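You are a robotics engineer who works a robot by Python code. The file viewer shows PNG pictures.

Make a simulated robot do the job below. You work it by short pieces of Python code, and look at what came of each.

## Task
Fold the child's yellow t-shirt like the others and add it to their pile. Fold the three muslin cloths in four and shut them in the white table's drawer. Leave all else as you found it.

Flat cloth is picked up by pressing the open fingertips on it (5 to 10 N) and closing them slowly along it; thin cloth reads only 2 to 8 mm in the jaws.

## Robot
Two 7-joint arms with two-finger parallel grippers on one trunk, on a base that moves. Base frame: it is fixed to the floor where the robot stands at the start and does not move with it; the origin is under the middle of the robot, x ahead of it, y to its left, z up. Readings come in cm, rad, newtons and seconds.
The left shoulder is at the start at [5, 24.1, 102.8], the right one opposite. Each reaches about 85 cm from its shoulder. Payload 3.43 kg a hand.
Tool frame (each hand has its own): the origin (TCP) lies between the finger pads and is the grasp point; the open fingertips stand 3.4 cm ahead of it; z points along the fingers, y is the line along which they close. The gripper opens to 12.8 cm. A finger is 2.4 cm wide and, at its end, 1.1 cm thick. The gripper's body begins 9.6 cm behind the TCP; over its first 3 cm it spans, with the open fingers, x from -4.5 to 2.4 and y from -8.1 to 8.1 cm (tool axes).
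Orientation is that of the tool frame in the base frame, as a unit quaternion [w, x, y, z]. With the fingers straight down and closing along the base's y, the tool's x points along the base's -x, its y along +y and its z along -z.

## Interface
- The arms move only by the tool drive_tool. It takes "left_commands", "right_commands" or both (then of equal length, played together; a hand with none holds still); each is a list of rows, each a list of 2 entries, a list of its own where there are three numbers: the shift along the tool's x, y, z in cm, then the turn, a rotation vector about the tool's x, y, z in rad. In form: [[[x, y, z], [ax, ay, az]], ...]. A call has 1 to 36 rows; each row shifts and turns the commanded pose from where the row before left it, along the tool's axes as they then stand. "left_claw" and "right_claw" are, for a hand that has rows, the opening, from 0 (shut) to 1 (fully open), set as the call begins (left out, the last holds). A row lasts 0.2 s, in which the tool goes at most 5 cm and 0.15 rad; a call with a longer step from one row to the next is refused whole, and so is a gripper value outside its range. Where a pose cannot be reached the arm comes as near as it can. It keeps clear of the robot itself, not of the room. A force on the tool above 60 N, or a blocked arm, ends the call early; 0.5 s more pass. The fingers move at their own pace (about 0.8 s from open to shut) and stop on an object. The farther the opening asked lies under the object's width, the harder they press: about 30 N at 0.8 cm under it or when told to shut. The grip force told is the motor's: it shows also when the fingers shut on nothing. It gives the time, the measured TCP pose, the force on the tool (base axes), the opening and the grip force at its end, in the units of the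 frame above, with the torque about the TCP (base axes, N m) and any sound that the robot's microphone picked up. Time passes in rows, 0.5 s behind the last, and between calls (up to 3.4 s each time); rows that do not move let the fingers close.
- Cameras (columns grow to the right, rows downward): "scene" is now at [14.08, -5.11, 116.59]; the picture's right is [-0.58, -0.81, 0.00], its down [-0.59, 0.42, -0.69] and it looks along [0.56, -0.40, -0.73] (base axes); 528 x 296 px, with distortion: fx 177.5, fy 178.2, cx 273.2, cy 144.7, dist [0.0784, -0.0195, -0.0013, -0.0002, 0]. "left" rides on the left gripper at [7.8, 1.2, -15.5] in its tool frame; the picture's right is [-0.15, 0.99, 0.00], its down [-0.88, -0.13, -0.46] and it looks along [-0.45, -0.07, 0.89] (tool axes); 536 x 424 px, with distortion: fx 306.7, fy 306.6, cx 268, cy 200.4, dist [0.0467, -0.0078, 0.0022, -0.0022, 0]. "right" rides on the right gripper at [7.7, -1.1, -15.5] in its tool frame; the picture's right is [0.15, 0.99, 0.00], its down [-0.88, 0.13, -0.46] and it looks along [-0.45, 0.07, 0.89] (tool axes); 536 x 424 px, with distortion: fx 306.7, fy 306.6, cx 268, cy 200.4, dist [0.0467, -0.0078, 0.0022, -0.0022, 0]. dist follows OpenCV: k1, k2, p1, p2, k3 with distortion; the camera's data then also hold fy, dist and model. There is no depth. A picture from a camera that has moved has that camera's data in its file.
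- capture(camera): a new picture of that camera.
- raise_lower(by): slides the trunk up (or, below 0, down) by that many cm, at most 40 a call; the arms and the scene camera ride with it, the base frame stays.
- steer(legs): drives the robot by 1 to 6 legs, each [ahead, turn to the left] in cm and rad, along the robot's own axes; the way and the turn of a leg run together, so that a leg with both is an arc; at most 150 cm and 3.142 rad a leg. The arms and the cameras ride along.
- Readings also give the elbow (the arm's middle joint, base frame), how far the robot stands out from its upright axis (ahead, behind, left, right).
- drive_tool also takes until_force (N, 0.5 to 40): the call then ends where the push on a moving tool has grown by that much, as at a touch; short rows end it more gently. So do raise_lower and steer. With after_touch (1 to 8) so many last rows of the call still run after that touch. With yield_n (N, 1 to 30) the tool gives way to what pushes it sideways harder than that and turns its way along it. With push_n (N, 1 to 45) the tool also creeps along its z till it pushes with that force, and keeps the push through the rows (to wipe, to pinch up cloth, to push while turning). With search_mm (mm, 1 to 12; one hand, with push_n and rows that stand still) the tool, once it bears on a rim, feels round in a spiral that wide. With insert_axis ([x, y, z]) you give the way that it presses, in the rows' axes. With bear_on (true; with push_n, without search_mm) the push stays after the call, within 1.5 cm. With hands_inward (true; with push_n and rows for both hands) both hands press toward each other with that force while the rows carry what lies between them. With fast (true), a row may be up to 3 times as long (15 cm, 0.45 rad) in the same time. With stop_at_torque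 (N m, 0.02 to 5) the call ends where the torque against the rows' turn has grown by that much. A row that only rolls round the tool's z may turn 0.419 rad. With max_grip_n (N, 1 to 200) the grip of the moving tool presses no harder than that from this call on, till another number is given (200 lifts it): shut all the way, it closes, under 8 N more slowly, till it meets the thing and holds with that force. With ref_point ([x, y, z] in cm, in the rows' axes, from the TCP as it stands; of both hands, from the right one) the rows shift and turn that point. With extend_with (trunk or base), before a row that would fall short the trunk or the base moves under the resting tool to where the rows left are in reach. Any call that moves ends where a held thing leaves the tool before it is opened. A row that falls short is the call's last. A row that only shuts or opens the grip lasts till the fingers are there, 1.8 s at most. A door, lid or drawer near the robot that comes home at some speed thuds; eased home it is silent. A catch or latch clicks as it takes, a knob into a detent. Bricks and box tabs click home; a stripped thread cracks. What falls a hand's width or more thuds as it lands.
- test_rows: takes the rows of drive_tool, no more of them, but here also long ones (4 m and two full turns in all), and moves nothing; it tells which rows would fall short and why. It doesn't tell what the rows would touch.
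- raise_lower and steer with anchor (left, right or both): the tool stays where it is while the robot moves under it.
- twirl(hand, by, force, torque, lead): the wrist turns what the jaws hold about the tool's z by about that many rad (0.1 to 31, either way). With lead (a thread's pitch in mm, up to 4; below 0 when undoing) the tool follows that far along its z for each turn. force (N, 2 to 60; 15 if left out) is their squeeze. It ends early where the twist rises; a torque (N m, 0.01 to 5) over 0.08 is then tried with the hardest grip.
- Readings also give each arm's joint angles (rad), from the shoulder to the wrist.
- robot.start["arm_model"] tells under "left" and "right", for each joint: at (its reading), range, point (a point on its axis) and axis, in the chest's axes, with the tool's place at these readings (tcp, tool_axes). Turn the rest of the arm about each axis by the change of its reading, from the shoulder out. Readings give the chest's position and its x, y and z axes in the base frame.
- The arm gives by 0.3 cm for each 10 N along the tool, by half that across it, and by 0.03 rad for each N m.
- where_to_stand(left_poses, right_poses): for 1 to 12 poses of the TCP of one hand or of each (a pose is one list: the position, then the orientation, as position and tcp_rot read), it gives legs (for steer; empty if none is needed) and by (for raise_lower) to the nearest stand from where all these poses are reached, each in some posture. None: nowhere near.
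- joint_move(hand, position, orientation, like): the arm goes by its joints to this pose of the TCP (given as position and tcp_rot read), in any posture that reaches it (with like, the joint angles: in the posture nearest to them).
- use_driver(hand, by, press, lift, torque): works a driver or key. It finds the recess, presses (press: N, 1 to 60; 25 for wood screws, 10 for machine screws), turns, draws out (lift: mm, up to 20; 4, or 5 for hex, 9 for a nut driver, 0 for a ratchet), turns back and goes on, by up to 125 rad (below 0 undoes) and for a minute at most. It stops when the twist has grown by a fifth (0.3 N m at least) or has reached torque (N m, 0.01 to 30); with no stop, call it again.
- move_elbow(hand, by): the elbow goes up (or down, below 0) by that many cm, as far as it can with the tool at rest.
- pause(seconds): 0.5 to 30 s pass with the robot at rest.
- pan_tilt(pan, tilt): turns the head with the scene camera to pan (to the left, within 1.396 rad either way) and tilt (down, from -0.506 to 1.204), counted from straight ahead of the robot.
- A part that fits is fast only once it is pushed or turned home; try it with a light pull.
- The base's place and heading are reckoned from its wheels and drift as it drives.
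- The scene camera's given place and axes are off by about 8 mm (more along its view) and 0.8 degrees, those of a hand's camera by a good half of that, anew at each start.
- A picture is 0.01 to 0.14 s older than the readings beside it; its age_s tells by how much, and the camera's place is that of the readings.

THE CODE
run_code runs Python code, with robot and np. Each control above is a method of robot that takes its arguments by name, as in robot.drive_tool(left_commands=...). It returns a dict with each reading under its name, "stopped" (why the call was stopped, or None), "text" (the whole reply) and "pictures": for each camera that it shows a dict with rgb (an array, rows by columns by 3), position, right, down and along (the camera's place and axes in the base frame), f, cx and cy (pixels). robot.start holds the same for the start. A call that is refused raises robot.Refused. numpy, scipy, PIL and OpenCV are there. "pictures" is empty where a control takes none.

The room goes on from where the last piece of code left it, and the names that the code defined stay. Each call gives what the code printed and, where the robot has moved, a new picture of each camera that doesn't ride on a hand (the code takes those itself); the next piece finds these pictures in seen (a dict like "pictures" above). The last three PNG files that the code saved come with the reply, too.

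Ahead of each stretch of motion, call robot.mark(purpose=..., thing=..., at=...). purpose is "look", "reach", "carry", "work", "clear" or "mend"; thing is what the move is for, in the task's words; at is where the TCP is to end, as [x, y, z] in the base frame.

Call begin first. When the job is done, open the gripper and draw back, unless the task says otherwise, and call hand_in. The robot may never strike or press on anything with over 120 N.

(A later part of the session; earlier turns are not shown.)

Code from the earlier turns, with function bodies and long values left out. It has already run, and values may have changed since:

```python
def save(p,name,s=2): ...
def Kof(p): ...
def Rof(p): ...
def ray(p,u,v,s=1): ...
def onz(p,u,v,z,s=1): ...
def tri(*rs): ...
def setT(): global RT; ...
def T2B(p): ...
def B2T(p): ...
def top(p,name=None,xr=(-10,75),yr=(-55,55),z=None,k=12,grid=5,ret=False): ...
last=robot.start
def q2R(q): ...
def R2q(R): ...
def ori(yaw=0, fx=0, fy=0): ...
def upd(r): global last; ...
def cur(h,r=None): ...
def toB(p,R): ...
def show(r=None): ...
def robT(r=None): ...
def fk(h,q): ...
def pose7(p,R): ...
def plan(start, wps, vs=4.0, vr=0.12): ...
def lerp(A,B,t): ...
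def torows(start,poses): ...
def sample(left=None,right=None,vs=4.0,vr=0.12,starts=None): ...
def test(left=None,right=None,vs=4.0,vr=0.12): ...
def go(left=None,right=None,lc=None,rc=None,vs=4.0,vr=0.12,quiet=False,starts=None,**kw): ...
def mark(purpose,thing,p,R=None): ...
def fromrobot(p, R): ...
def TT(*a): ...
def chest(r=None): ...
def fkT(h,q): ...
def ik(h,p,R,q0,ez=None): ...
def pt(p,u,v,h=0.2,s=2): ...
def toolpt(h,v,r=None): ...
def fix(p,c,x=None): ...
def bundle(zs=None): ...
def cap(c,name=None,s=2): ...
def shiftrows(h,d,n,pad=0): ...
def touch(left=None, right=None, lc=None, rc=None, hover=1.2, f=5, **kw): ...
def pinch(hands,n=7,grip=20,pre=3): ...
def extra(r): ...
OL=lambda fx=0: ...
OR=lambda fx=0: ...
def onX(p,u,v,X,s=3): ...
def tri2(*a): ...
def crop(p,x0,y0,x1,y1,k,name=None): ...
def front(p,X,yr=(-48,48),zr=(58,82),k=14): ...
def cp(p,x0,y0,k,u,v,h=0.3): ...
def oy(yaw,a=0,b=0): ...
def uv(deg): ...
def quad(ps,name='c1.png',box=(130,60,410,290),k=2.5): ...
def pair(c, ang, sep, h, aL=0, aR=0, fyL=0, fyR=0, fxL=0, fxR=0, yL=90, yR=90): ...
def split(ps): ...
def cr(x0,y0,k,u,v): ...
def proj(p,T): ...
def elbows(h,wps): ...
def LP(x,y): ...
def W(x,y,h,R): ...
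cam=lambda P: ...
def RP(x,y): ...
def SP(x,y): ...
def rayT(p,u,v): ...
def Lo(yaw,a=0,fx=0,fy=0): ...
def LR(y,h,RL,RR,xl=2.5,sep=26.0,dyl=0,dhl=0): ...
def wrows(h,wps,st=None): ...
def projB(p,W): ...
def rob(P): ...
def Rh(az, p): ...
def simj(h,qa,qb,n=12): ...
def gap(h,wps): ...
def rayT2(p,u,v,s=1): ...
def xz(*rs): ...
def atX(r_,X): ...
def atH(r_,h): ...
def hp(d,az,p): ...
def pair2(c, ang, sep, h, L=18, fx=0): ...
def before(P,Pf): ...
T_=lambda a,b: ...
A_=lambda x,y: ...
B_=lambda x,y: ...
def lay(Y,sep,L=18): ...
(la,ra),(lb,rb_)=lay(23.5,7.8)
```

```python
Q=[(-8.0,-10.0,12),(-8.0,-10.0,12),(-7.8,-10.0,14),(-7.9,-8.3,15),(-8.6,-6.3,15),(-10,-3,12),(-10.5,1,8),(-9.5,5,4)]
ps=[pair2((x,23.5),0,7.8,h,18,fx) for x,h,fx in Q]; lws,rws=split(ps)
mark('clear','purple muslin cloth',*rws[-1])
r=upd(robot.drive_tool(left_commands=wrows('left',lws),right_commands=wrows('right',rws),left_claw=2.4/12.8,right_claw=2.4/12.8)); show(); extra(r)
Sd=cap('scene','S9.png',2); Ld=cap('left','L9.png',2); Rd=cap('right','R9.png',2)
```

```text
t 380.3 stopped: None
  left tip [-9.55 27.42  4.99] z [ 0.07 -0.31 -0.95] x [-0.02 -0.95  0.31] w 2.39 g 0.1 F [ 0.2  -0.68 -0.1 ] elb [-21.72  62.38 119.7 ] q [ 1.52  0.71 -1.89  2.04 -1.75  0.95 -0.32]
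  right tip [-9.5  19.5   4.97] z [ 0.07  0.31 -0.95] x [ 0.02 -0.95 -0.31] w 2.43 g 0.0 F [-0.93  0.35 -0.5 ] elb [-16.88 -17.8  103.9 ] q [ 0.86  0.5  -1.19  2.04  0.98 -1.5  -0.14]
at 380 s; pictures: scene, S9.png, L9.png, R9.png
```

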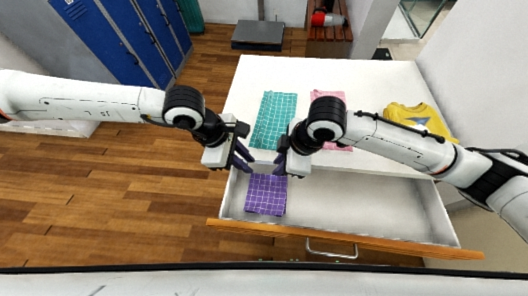

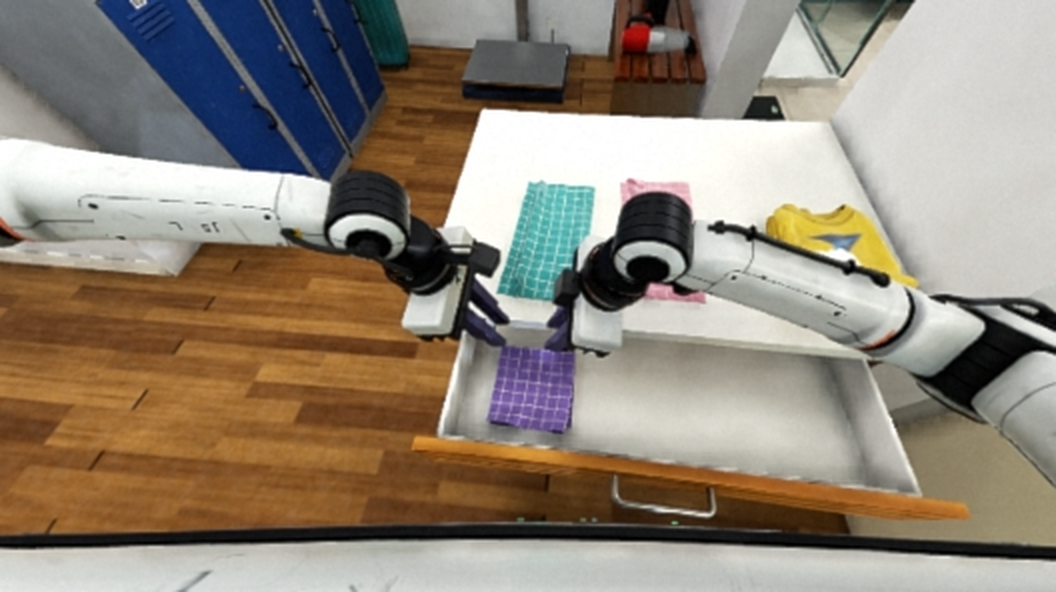

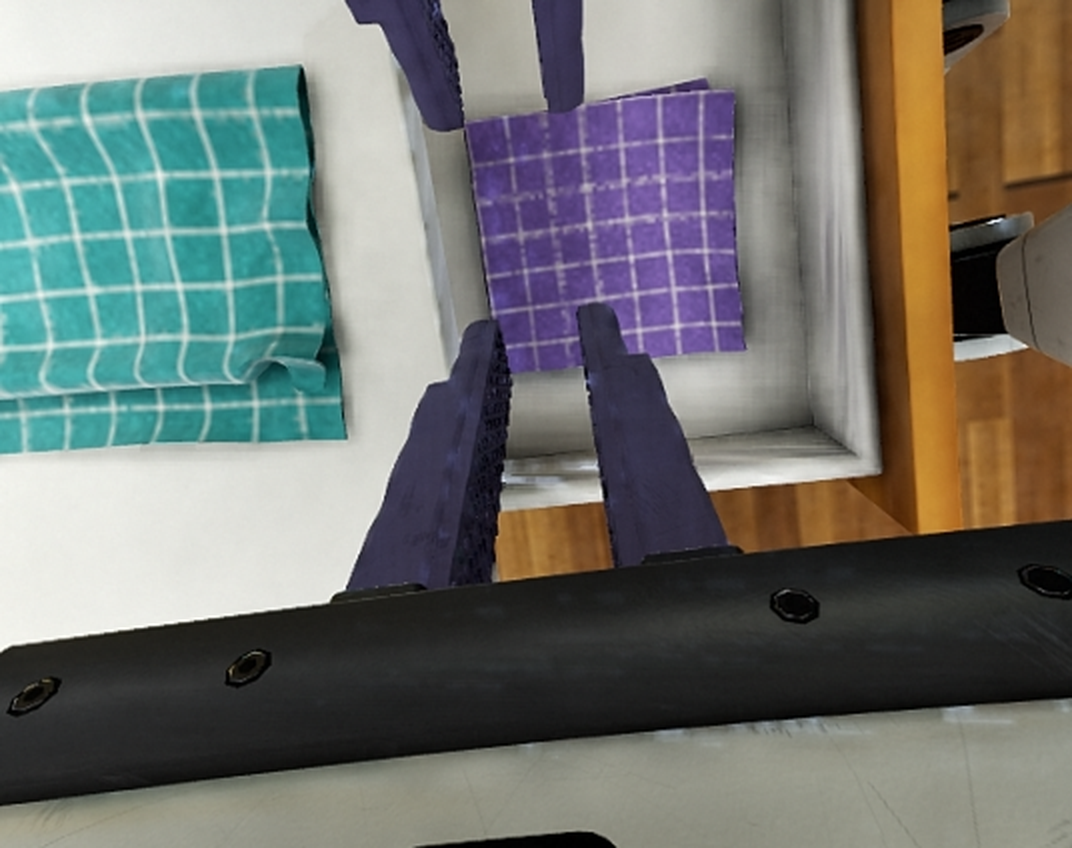

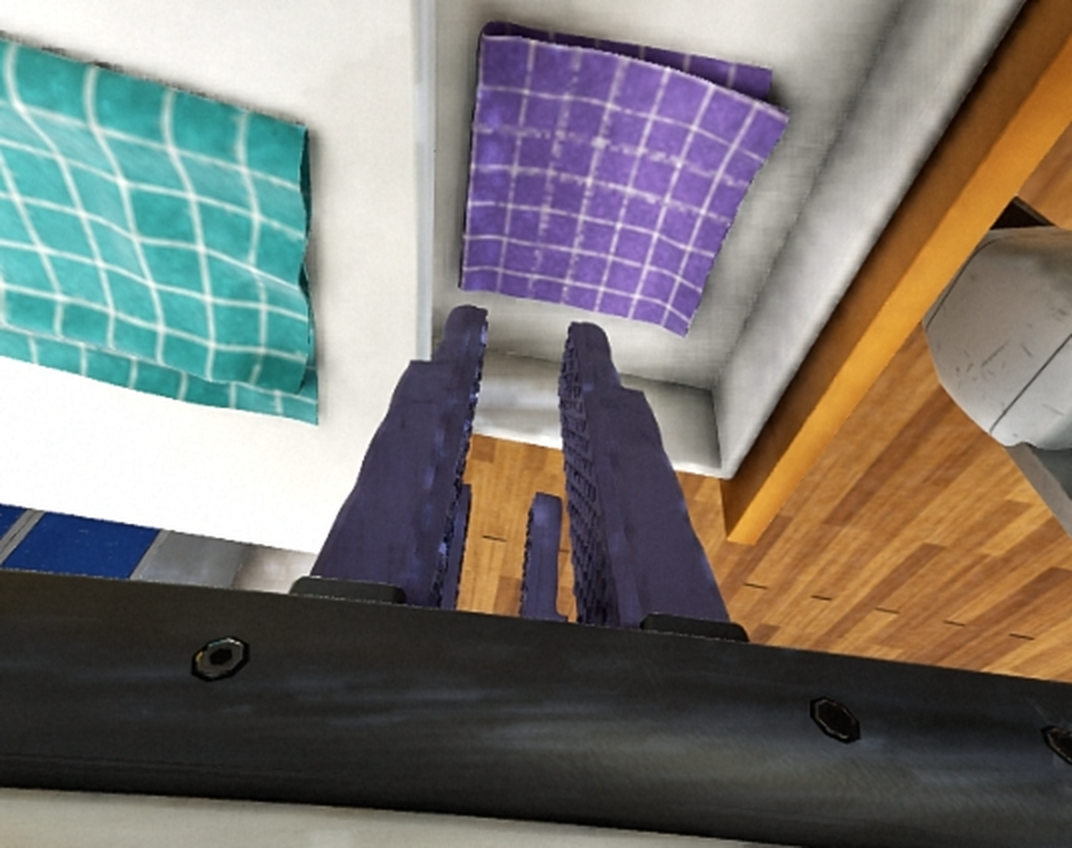

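```python
mark('reach','teal muslin cloth',np.array([14,21,6.]))
r=upd(robot.steer(legs=[[1.5,-0.095]])); extra(r); print(robT())
HL,HR=pair2((14.1,20.7),-3.8,7.0,5)
t=test([HL],[HR]); t2=test([HL,pair2((14.1,20.7),-3.8,7.0,0.5)[0]],[HR,pair2((14.1,20.7),-3.8,7.0,0.5)[1]])
if 'every row' in t['text']:
    r=go([HL],[HR],lc=3.7,rc=3.7)
    Sd=cap('scene'); Ld=cap('left','L9.png',2); Rd=cap('right','R9.png',2)
```

```text
(array([-45.43,  17.06]), 0.0030000000000000027, 121.63)
6 rows: every row is in reach
7 rows: every row is in reach
t 383.8 stopped: None
  left tip [14.36 24.18  4.97] z [-0.02 -0.31 -0.95] x [-0.06 -0.95  0.31] w 3.69 g 0.1 F [-0.96 -0.54  0.2 ] elb [-10.57  47.11 116.8 ] q [ 1.42  0.26 -1.68  0.83 -1.29  1.22 -1.13]
  right tip [13.8  17.09  5.06] z [ 0.02  0.31 -0.95] x [-0.06 -0.95 -0.31] w 3.73 g 0.1 F [-0.16 -0.62 -1.5 ] elb [-11.7   -8.12 110.3 ] q [ 1.17  0.09 -1.08  0.85  1.22 -1.41 -0.87]
   ["left joints allow a turn about the tool's z of: [1.745, -4.189]", "right joints allow a turn about the tool's z of: [4.014, -2.094]"]
at 384 s; pictures: scene, L9.png, R9.png
```

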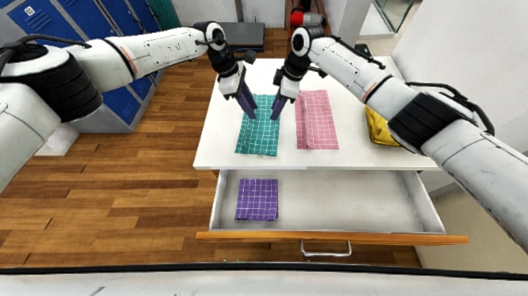

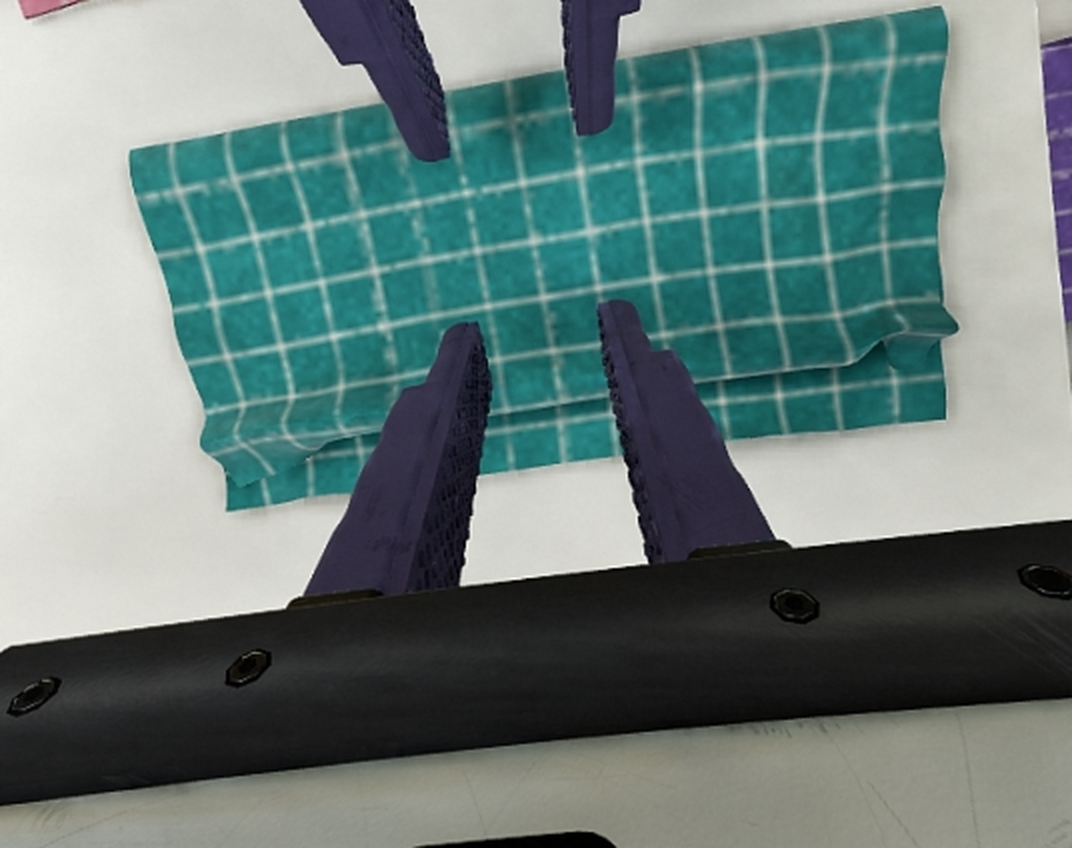

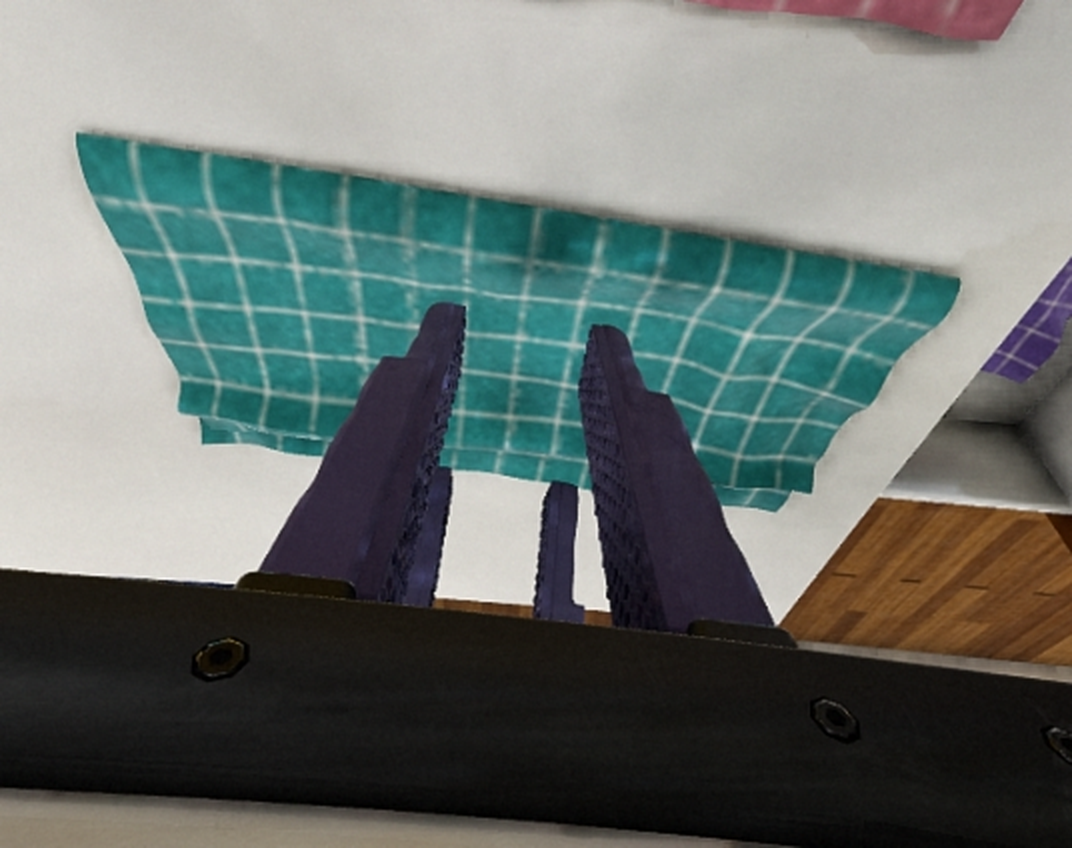

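```python
T_=lambda a,b:tri2((Ld,*a,2),(Rd,*b,2))
ff=T_((130,152),(77,132)); nf=T_((943,7),(960,279)); fo=T_((227,511),(203,444)); no=T_((946,419),(779,511))
for x in (ff,nf,fo,no): print(x)
print('top corners',T_((201,443),(179,412)),T_((958,330),(811,492)))
mf=(ff[0]+nf[0])/2; mo=(fo[0]+no[0])/2; print(mf,mo,np.degrees(np.arctan2(mo[1]-mf[1],mo[0]-mf[0]))-90)
print('rolled edge',pt(Ld,555,408,1.0),'lower edge',pt(Ld,560,465,0.3),'fold',pt(Ld,510,80,0.5))
```

```text
(array([28.54, 13.75,  0.37]), [0.08, 0.08])
(array([-1.36, 15.84,  0.68]), [0.14, 0.14])
(array([28.82, 28.28,  0.92]), [0.03, 0.03])
(array([-0.14, 30.44,  0.52]), [0.0, 0.0])
top corners (array([28.57, 25.21,  1.69]), [0.01, 0.01]) (array([-0.06, 26.86,  1.95]), [0.06, 0.06])
[13.59 14.8   0.53] [14.34 29.36  0.72] -2.9662436169689244
rolled edge [14.64 26.84] lower edge [14.97 29.35] fold [13.71 14.44]
at 384 s; pictures: none, as the robot has not moved
```

```python
PL,PR=pair2((13.9,20.5),-3,7.0,0.7)
mark('work','teal muslin cloth',*PR)
r=touch([PL],[PR],hover=1.0,vs=2.0)
r=pinch(['left','right'],n=7,pre=3)
Lb=cap('left'); Rb=cap('right')
ok=min(last['left_width'],last['right_width'])>0.28
if ok:
    lw,rw=split([pair2((13.7,20.5),-3,6.8,7),pair2((11,20),-2,6.8,16.5)])
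    r=go(lw,rw,vs=2.2)
Lc=cap('left'); Rc=cap('right'); quad([Lb,Rb,Lc,Rc],box=(90,0,450,290),k=2); Sd=cap('scene'); crop(Sd,205,55,315,165,8,'c2.png')
```

```text
["left joints allow a turn about the tool's z of: [1.745, -4.189]", "right joints allow a turn about the tool's z of: [4.014, -2.094]"]
t 386.2 stopped: stopped in row 4 (left hand): the force on the tool changed by as much as was asked; the commanded pose now lies on the row's line, as far along as the tool got
  left tip [14.05 24.06  0.8 ] z [-0.02 -0.31 -0.95] x [-0.05 -0.95  0.31] w 3.69 g 0.1 F [ 0.21 -0.46  0.7 ] elb [-10.83  46.23 114.5 ] q [ 1.35  0.23 -1.69  0.78 -1.31  1.15 -1.16]
  right tip [13.62 17.1   0.75] z [ 0.02  0.31 -0.95] x [-0.05 -0.95 -0.31] w 3.73 g 0.0 F [ 0.29 -1.62  0.6 ] elb [-12.32  -6.97 108.9 ] q [ 1.12  0.05 -1.09  0.75  1.2  -1.33 -0.95]
   ["left joints allow a turn about the tool's z of: [1.745, -4.189]", "right joints allow a turn about the tool's z of: [4.014, -2.094]", "stopped in row 4 (left hand): the force on the tool changed by as much as was asked; the commanded pose now lies on the row's line, as far along as the tool got"]
t 389.7 stopped: None
  left tip [14.09 23.89  0.77] z [-0.01 -0.31 -0.95] x [-0.05 -0.95  0.31] w 0.24 g 17.9 F [-0.96 -1.53  7.1 ] elb [-10.87  46.32 114.5 ] q [ 1.34  0.23 -1.69  0.79 -1.31  1.14 -1.15]
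  right tip [13.73 17.26  0.72] z [ 0.01  0.31 -0.95] x [-0.05 -0.95 -0.31] w 0.38 g 18.5 F [-1.13 -1.39  7.  ] elb [-12.16  -6.35 109.1 ] q [ 1.13  0.03 -1.09  0.72  1.2  -1.33 -0.96]
at 390 s; pictures: scene, c1.png, c2.png
```

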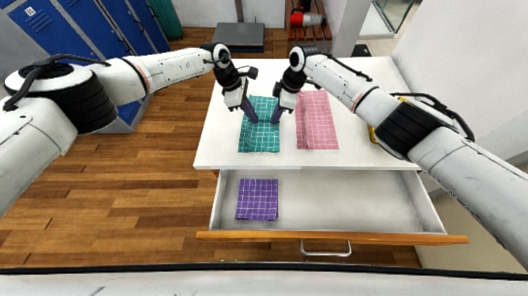

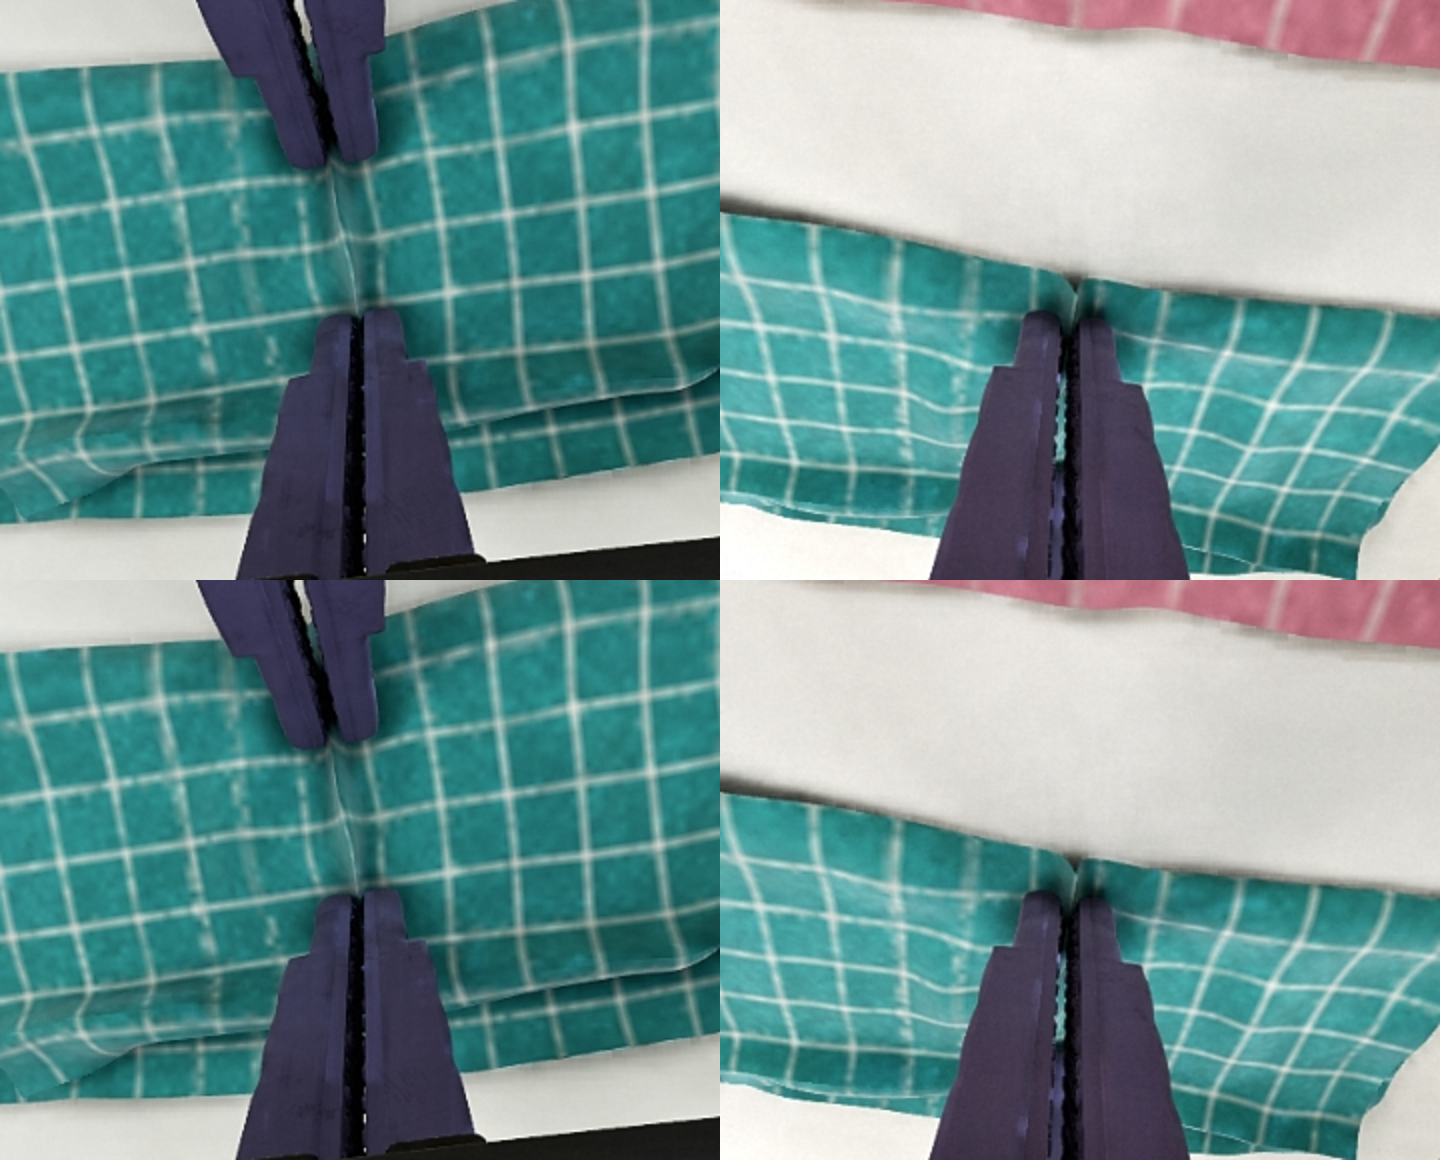

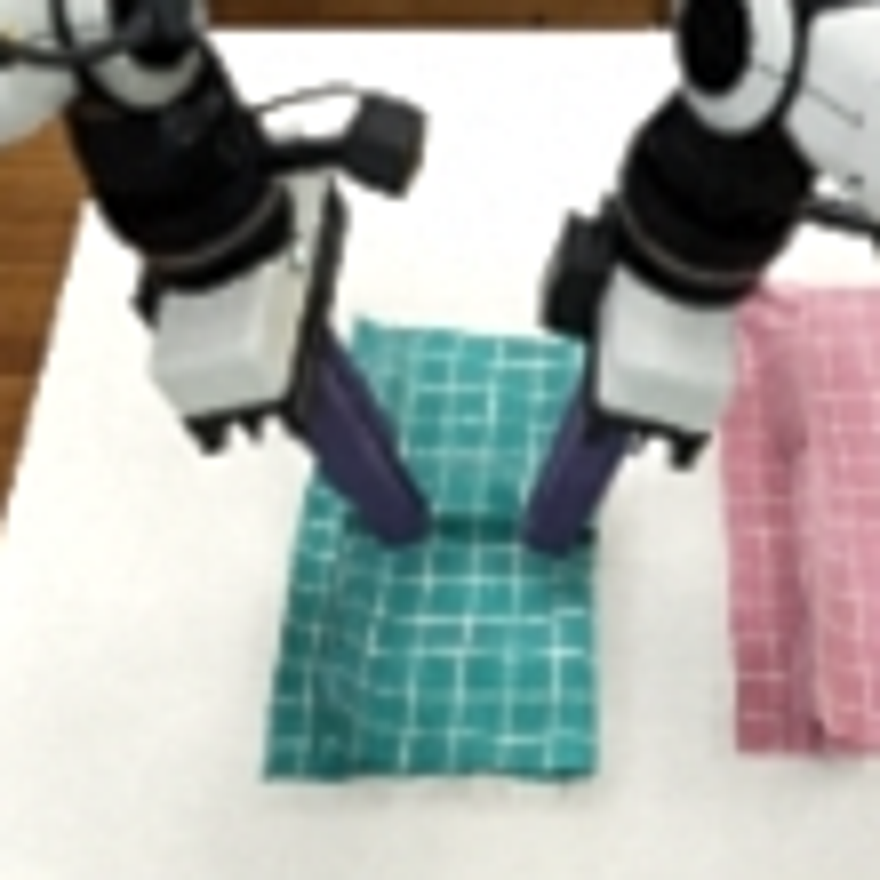

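```python
mark('mend','teal muslin cloth',PL[0]+[0,-0.4,0],PL[1])
r=upd(robot.drive_tool(left_commands=shiftrows('left',[0,0,0.9],1,2)+shiftrows('left',[0,-0.35,0],1,1),left_claw=4.5/12.8)); show()
La=cap('left'); Ra=cap('right')
r=upd(robot.drive_tool(left_commands=shiftrows('left',[0,0,-1.3],3),until_force=5))
r=pinch(['left'],n=9,pre=3)
Lb=cap('left'); Rb=cap('right'); quad([La,Ra,Lb,Rb],box=(90,0,450,290),k=2)
```

```text
t 391.2 stopped: None
  left tip [14.07 23.51  1.31] z [-0.01 -0.31 -0.95] x [-0.05 -0.95  0.31] w 4.52 g 0.0 F [ 0.92 -1.56 -0.9 ] elb [-10.75  46.05 114.8 ] q [ 1.35  0.22 -1.69  0.78 -1.31  1.16 -1.14]
  right tip [13.74 17.26  0.72] z [ 0.01  0.31 -0.95] x [-0.05 -0.95 -0.31] w 0.38 g 18.4 F [-1.77 -1.67  7.5 ] elb [-12.16  -6.35 109.1 ] q [ 1.13  0.03 -1.09  0.72  1.2  -1.33 -0.96]
t 395.5 stopped: None
  left tip [14.16 23.31  0.76] z [-0.01 -0.31 -0.95] x [-0.05 -0.95  0.31] w 0.29 g 30.0 F [ 1.01 -1.52  9.3 ] elb [-10.81  45.69 114.4 ] q [ 1.34  0.21 -1.69  0.77 -1.31  1.15 -1.15]
  right tip [13.76 17.22  0.76] z [ 0.01  0.3  -0.95] x [-0.05 -0.95 -0.3 ] w 0.37 g 18.3 F [-0.15 -0.4   0.4 ] elb [-12.21  -6.26 109.1 ] q [ 1.13  0.03 -1.09  0.71  1.2  -1.33 -0.97]
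at 395 s; pictures: scene, c1.png
```

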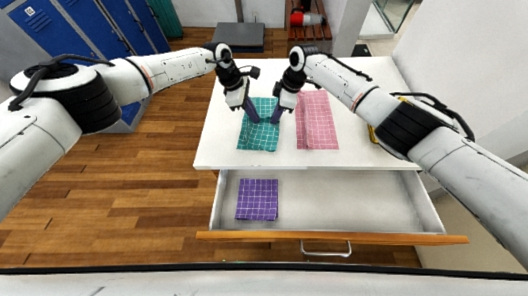

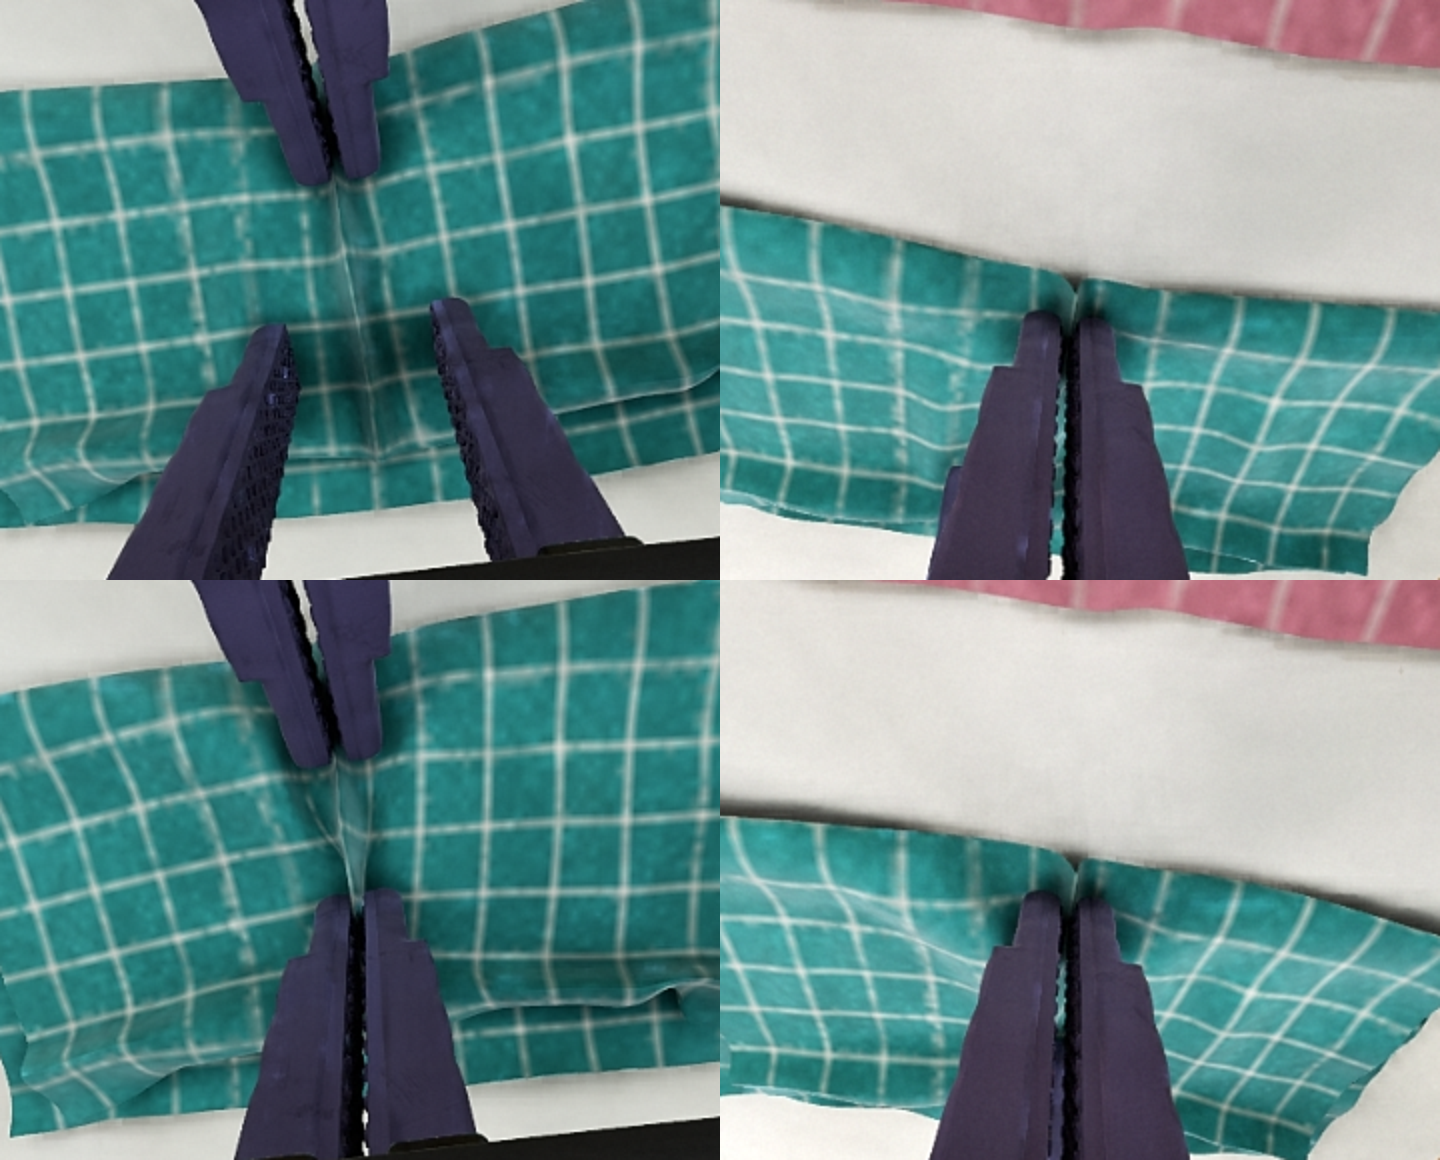

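```python
def tilt(P,dh): return ((P[0][0]+[0,0,-dh/2],P[0][1]),(P[1][0]+[0,0,dh/2],P[1][1]))
lw,rw=split([tilt(pair2((13.8,20.3),-3,6.0,7),0.3),tilt(pair2((9,19),-2,6.0,16),0.7)])
t=test(lw,rw)
mark('work','teal muslin cloth',*rw[-1])
r=go(lw,rw,vs=2.2)
Lc=cap('left','L9.png',1); Rc=cap('right','R9.png',1); Sd=cap('scene'); crop(Sd,205,45,315,155,8,'c2.png')
```

```text
5 rows: every row is in reach
t 397.7 stopped: None
  left tip [ 9.07 21.94 15.13] z [-0.02 -0.3  -0.95] x [-0.03 -0.95  0.3 ] w 0.3 g 18.6 F [ 0.97 -1.43  0.2 ] elb [-11.37  51.58 122.41] q [ 1.6   0.41 -1.65  1.27 -1.3   1.29 -0.78]
  right tip [ 8.93 16.03 16.26] z [ 0.01  0.31 -0.95] x [-0.03 -0.95 -0.31] w 0.37 g 17.8 F [ 0.27 -1.09 -0.8 ] elb [-11.44 -12.83 112.7 ] q [ 1.24  0.24 -1.    1.28  1.29 -1.66 -0.64]
   ["left joints allow a turn about the tool's z of: [2.094, -4.189]", "right joints allow a turn about the tool's z of: [3.84, -2.269]"]
at 398 s; pictures: scene, L9.png, R9.png, c2.png
```

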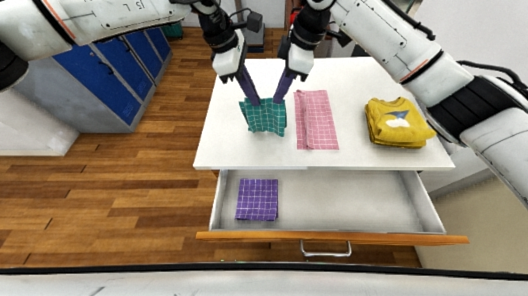

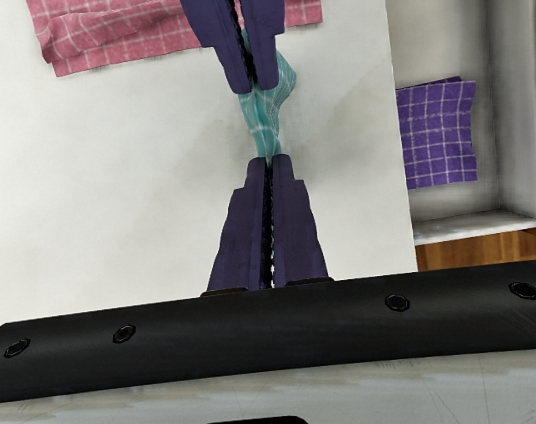

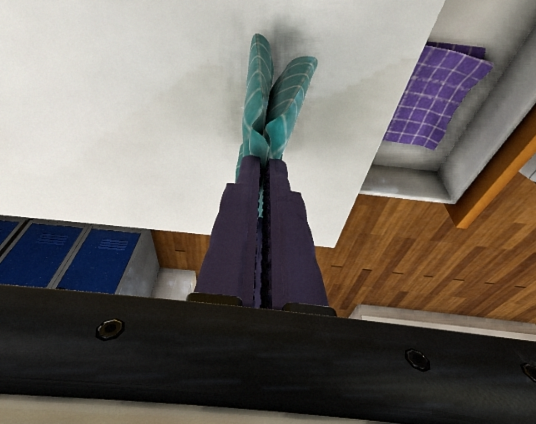

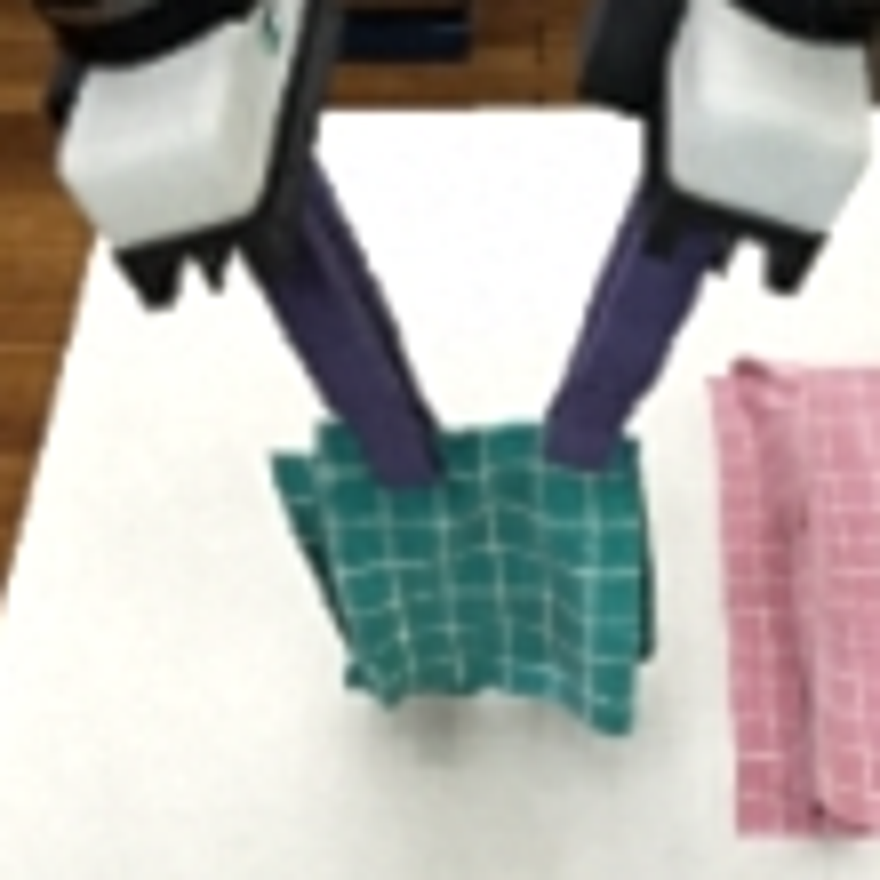

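```python
def lay(Y,sep,L=18,dh=0,x0=-30.0):
    A=[(-12,14.5,-5),(x0+3.3,12.3,-18),(x0,10.5,-22),(x0,7.3,-22)]
    B=[(-26,4.3,-20),(-20,1.3,-14),(-15,-2,-4),(-11.5,-5.5,3),(-9.5,-8,7),(-8.3,-9.6,9)]
    f=lambda Q,k:split([tilt(pair2((x,Y),0,sep,h,L,fx),dh*k) for x,h,fx in Q])
    return f(A,1),f(B,0)
(la,ra),(lb,rb_)=lay(4.8,6.0,dh=0.5,x0=-29.3)
t=test(la+lb,ra+rb_); elbows('right',ra)
if 'every row' in t['text']:
    mark('carry','teal muslin cloth',*ra[-1])
    r=go(la,ra,vs=3.0)
    Sd=cap('scene'); Ld=cap('left','L9.png',1); Rd=cap('right','R9.png',1)
```

```text
18 rows: every row is in reach
[ 5.8 13.9 16. ] err 0.0 elbow [-12.7 -16.   31.6] wrist [ 5.8  5.5 41.7] q [ 1.18  0.34 -0.99  1.46  1.32 -1.69 -0.57]
[-3.7  7.4 15.3] err 0.0 elbow [-17.7 -24.2  29.6] wrist [-2.5 -0.9 41. ] q [ 1.03  0.63 -0.92  1.9   1.43 -1.72 -0.44]
[-13.4   1.8  14.5] err 0.0 elbow [-24.8 -31.2  30.3] wrist [-10.6  -6.5  40. ] q [ 0.87  0.94 -0.84  2.24  1.57 -1.67 -0.38]
[-25.2   1.8  12.7] err 0.0 elbow [-28.9 -33.6  30.6] wrist [-17.6  -6.5  37.2] q [ 0.72  1.07 -0.87  2.48  1.66 -1.59 -0.23]
[-29.3   1.8   7.6] err 0.0 elbow [-31.5 -34.1  29.4] wrist [-19.7  -6.5  31.4] q [ 0.56  1.11 -0.98  2.49  1.51 -1.49 -0.28]
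shoulder [-40.6  -7.2  41.9]
t 402.5 stopped: None
  left tip [-29.31   7.86   9.66] z [-0.36 -0.31 -0.88] x [ 0.11 -0.95  0.29] w 0.3 g 18.3 F [-1.37 -2.81 -0.3 ] elb [ -9.81  43.95 119.1 ] q [ 1.5   0.15 -1.81  2.11 -1.51  0.96  0.36]
  right tip [-28.41   1.88  10.88] z [-0.35  0.31 -0.89] x [-0.12 -0.95 -0.28] w 0.36 g 18.2 F [-0.27 -1.11 -0.8 ] elb [-30.46 -33.67 109.2 ] q [ 0.6   1.07 -0.87  2.51  1.61 -1.58 -0.22]
   ['right hand out of reach, approached as far as the arm can: row 15 (row 15: joint 4 at its end (1 is at the shoulder); short by 1.0 cm and 0.017 rad)', "left joints allow a turn about the tool's z of: [3.316, -2.618]", "right joints allow a turn about the tool's z of: [3.142, -2.793]"]
at 403 s; pictures: scene, L9.png, R9.png
```

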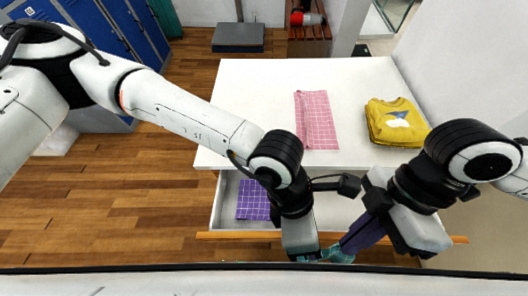

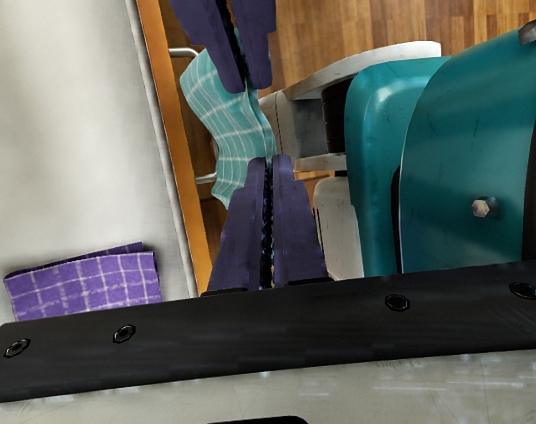

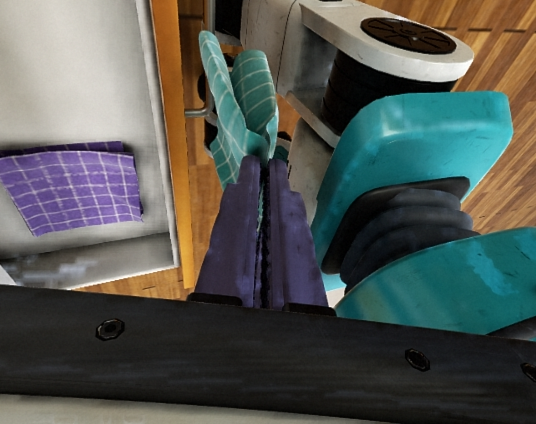

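```python
lw,rw=split([tilt(pair2((-29.0,4.8),0,6.0,7.2,18,-29),0.5)])
t=test(lw,rw,vs=1.5)
if 'every row' in t['text']:
    r=go(lw,rw,vs=1.5)
    Ld=cap('left','L9.png',1); Rd=cap('right','R9.png',1)
```

```text
3 rows: every row is in reach
t 405.7 stopped: None
  left tip [-28.94   7.83   6.89] z [-0.45 -0.31 -0.83] x [ 0.16 -0.95  0.27] w 0.3 g 18.7 F [-0.69 -2.61 -1.6 ] elb [-10.44  44.87 115.7 ] q [ 1.39  0.18 -1.84  1.98 -1.41  0.95  0.19]
  right tip [-28.99   1.81   7.48] z [-0.46  0.31 -0.83] x [-0.15 -0.95 -0.28] w 0.36 g 17.6 F [-0.33 -0.48 -1.3 ] elb [-30.88 -32.98 107.6 ] q [ 0.53  1.04 -0.93  2.36  1.61 -1.57 -0.33]
   ["left joints allow a turn about the tool's z of: [3.142, -3.84]", "right joints allow a turn about the tool's z of: [3.316, -2.618]"]
at 406 s; pictures: scene, L9.png, R9.png
```

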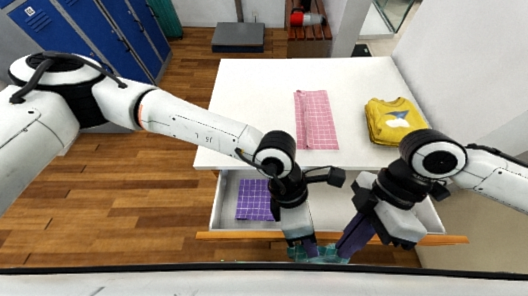

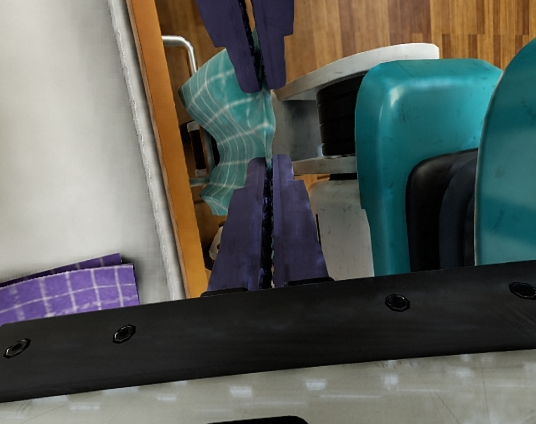

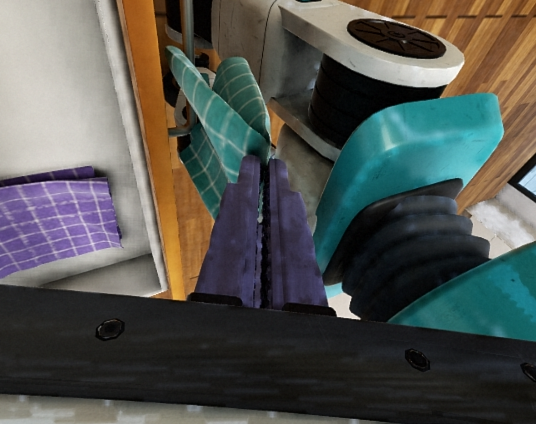

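```python
def layB(Y,sep,L=18,dx=0):
    B=[(-25.5,4.3,-25),(-20,1.3,-16),(-15,-2,-5),(-11.5,-5.5,3),(-9.5,-8,7),(-8.3,-9.7,9)]
    return split([pair2((x,Y),0,sep,h,L,fx) for x,h,fx in B])
lb,rb_=layB(4.8,6.0)
t=test(lb,rb_,vs=1.8)
if 'every row' in t['text']:
    mark('carry','teal muslin cloth',*rb_[-1])
    r=go(lb,rb_,vs=1.8)
    Sd=cap('scene','S9.png',2); Ld=cap('left','L9.png',1); Rd=cap('right','R9.png',1)
```

```text
15 rows: every row is in reach
t 409.9 stopped: None
  left tip [-8.39  7.64 -9.72] z [ 0.14 -0.31 -0.94] x [-0.05 -0.95  0.31] w 0.3 g 18.8 F [ 0.   -0.98  0.2 ] elb [-11.42  41.69 111.1 ] q [ 1.26  0.07 -2.1   1.57 -2.19  0.76  0.24]
  right tip [-8.34  1.83 -9.76] z [ 0.15  0.31 -0.94] x [ 0.05 -0.95 -0.3 ] w 0.35 g 17.5 F [ 0.33 -0.73 -0.3 ] elb [-30.86 -29.14 101.9 ] q [ 0.41  0.84 -1.05  1.91  0.85 -1.06 -0.69]
   ["left joints allow a turn about the tool's z of: [3.665, -3.665]", "right joints allow a turn about the tool's z of: [4.538, -3.316]"]
at 410 s; pictures: scene, S9.png, L9.png, R9.png
```

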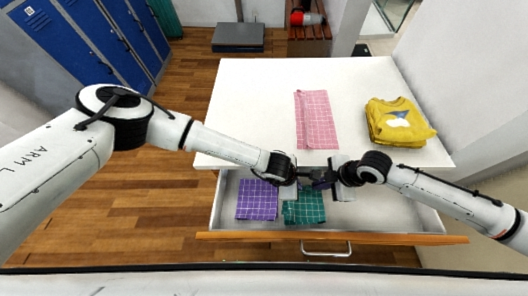

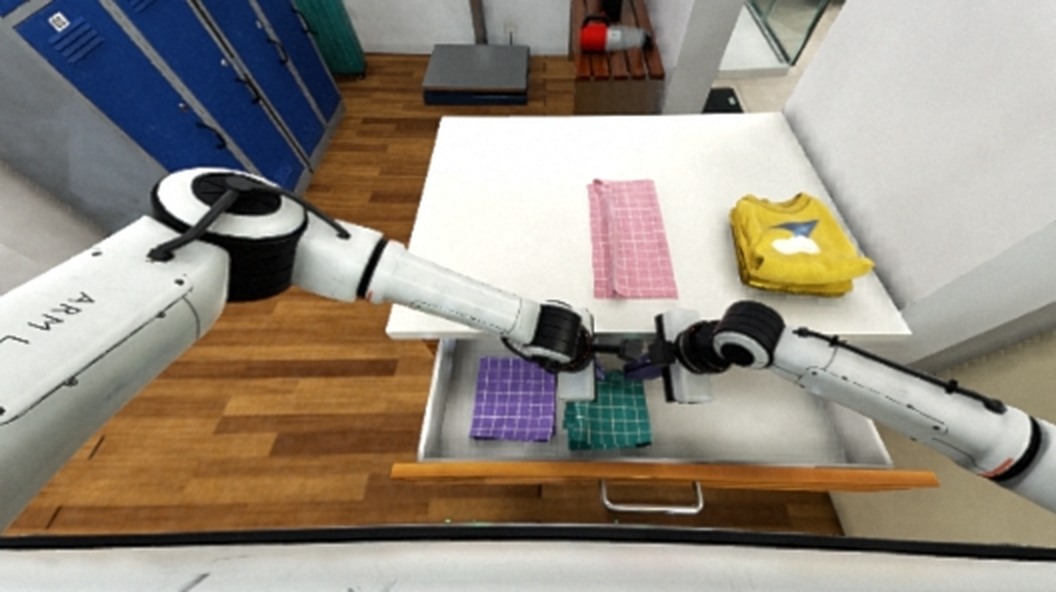

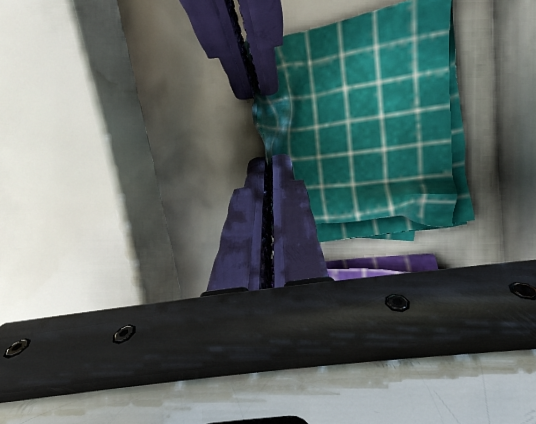

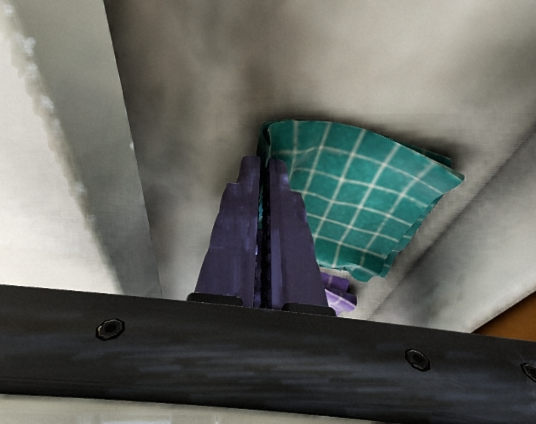

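```python
def release(Y,sep,thing):
    Q=[(-8.0,-10.0,12),(-8.0,-10.0,12),(-7.8,-10.0,14),(-7.9,-8.0,15),(-8.5,-5.5,15),(-10,-2.5,12),(-10.5,1.5,8),(-9.5,5,4)]
    lws,rws=split([pair2((x,Y),0,sep,h,18,fx) for x,h,fx in Q])
    mark('clear',thing,*rws[-1])
    r=upd(robot.drive_tool(left_commands=wrows('left',lws),right_commands=wrows('right',rws),left_claw=2.4/12.8,right_claw=2.4/12.8)); show(); extra(r)
release(4.8,6.0,'teal muslin cloth')
Sd=cap('scene','S9.png',2); Ld=cap('left','L9.png',2); Rd=cap('right','R9.png',2)
```

```text
t 412.0 stopped: None
  left tip [-9.51  7.75  5.08] z [ 0.07 -0.31 -0.95] x [-0.03 -0.95  0.31] w 2.4 g 0.0 F [-0.04 -2.1   0.2 ] elb [ -9.87  44.58 120.  ] q [ 1.54  0.17 -1.9   1.84 -1.82  0.96  0.16]
  right tip [-9.45  1.75  5.01] z [ 0.06  0.31 -0.95] x [ 0.02 -0.95 -0.31] w 2.35 g 0.0 F [ 0.27 -1.09 -0.4 ] elb [-28.04 -31.26 106.5 ] q [ 0.63  0.94 -0.9   2.19  1.18 -1.43 -0.55]
at 412 s; pictures: scene, S9.png, L9.png, R9.png
```

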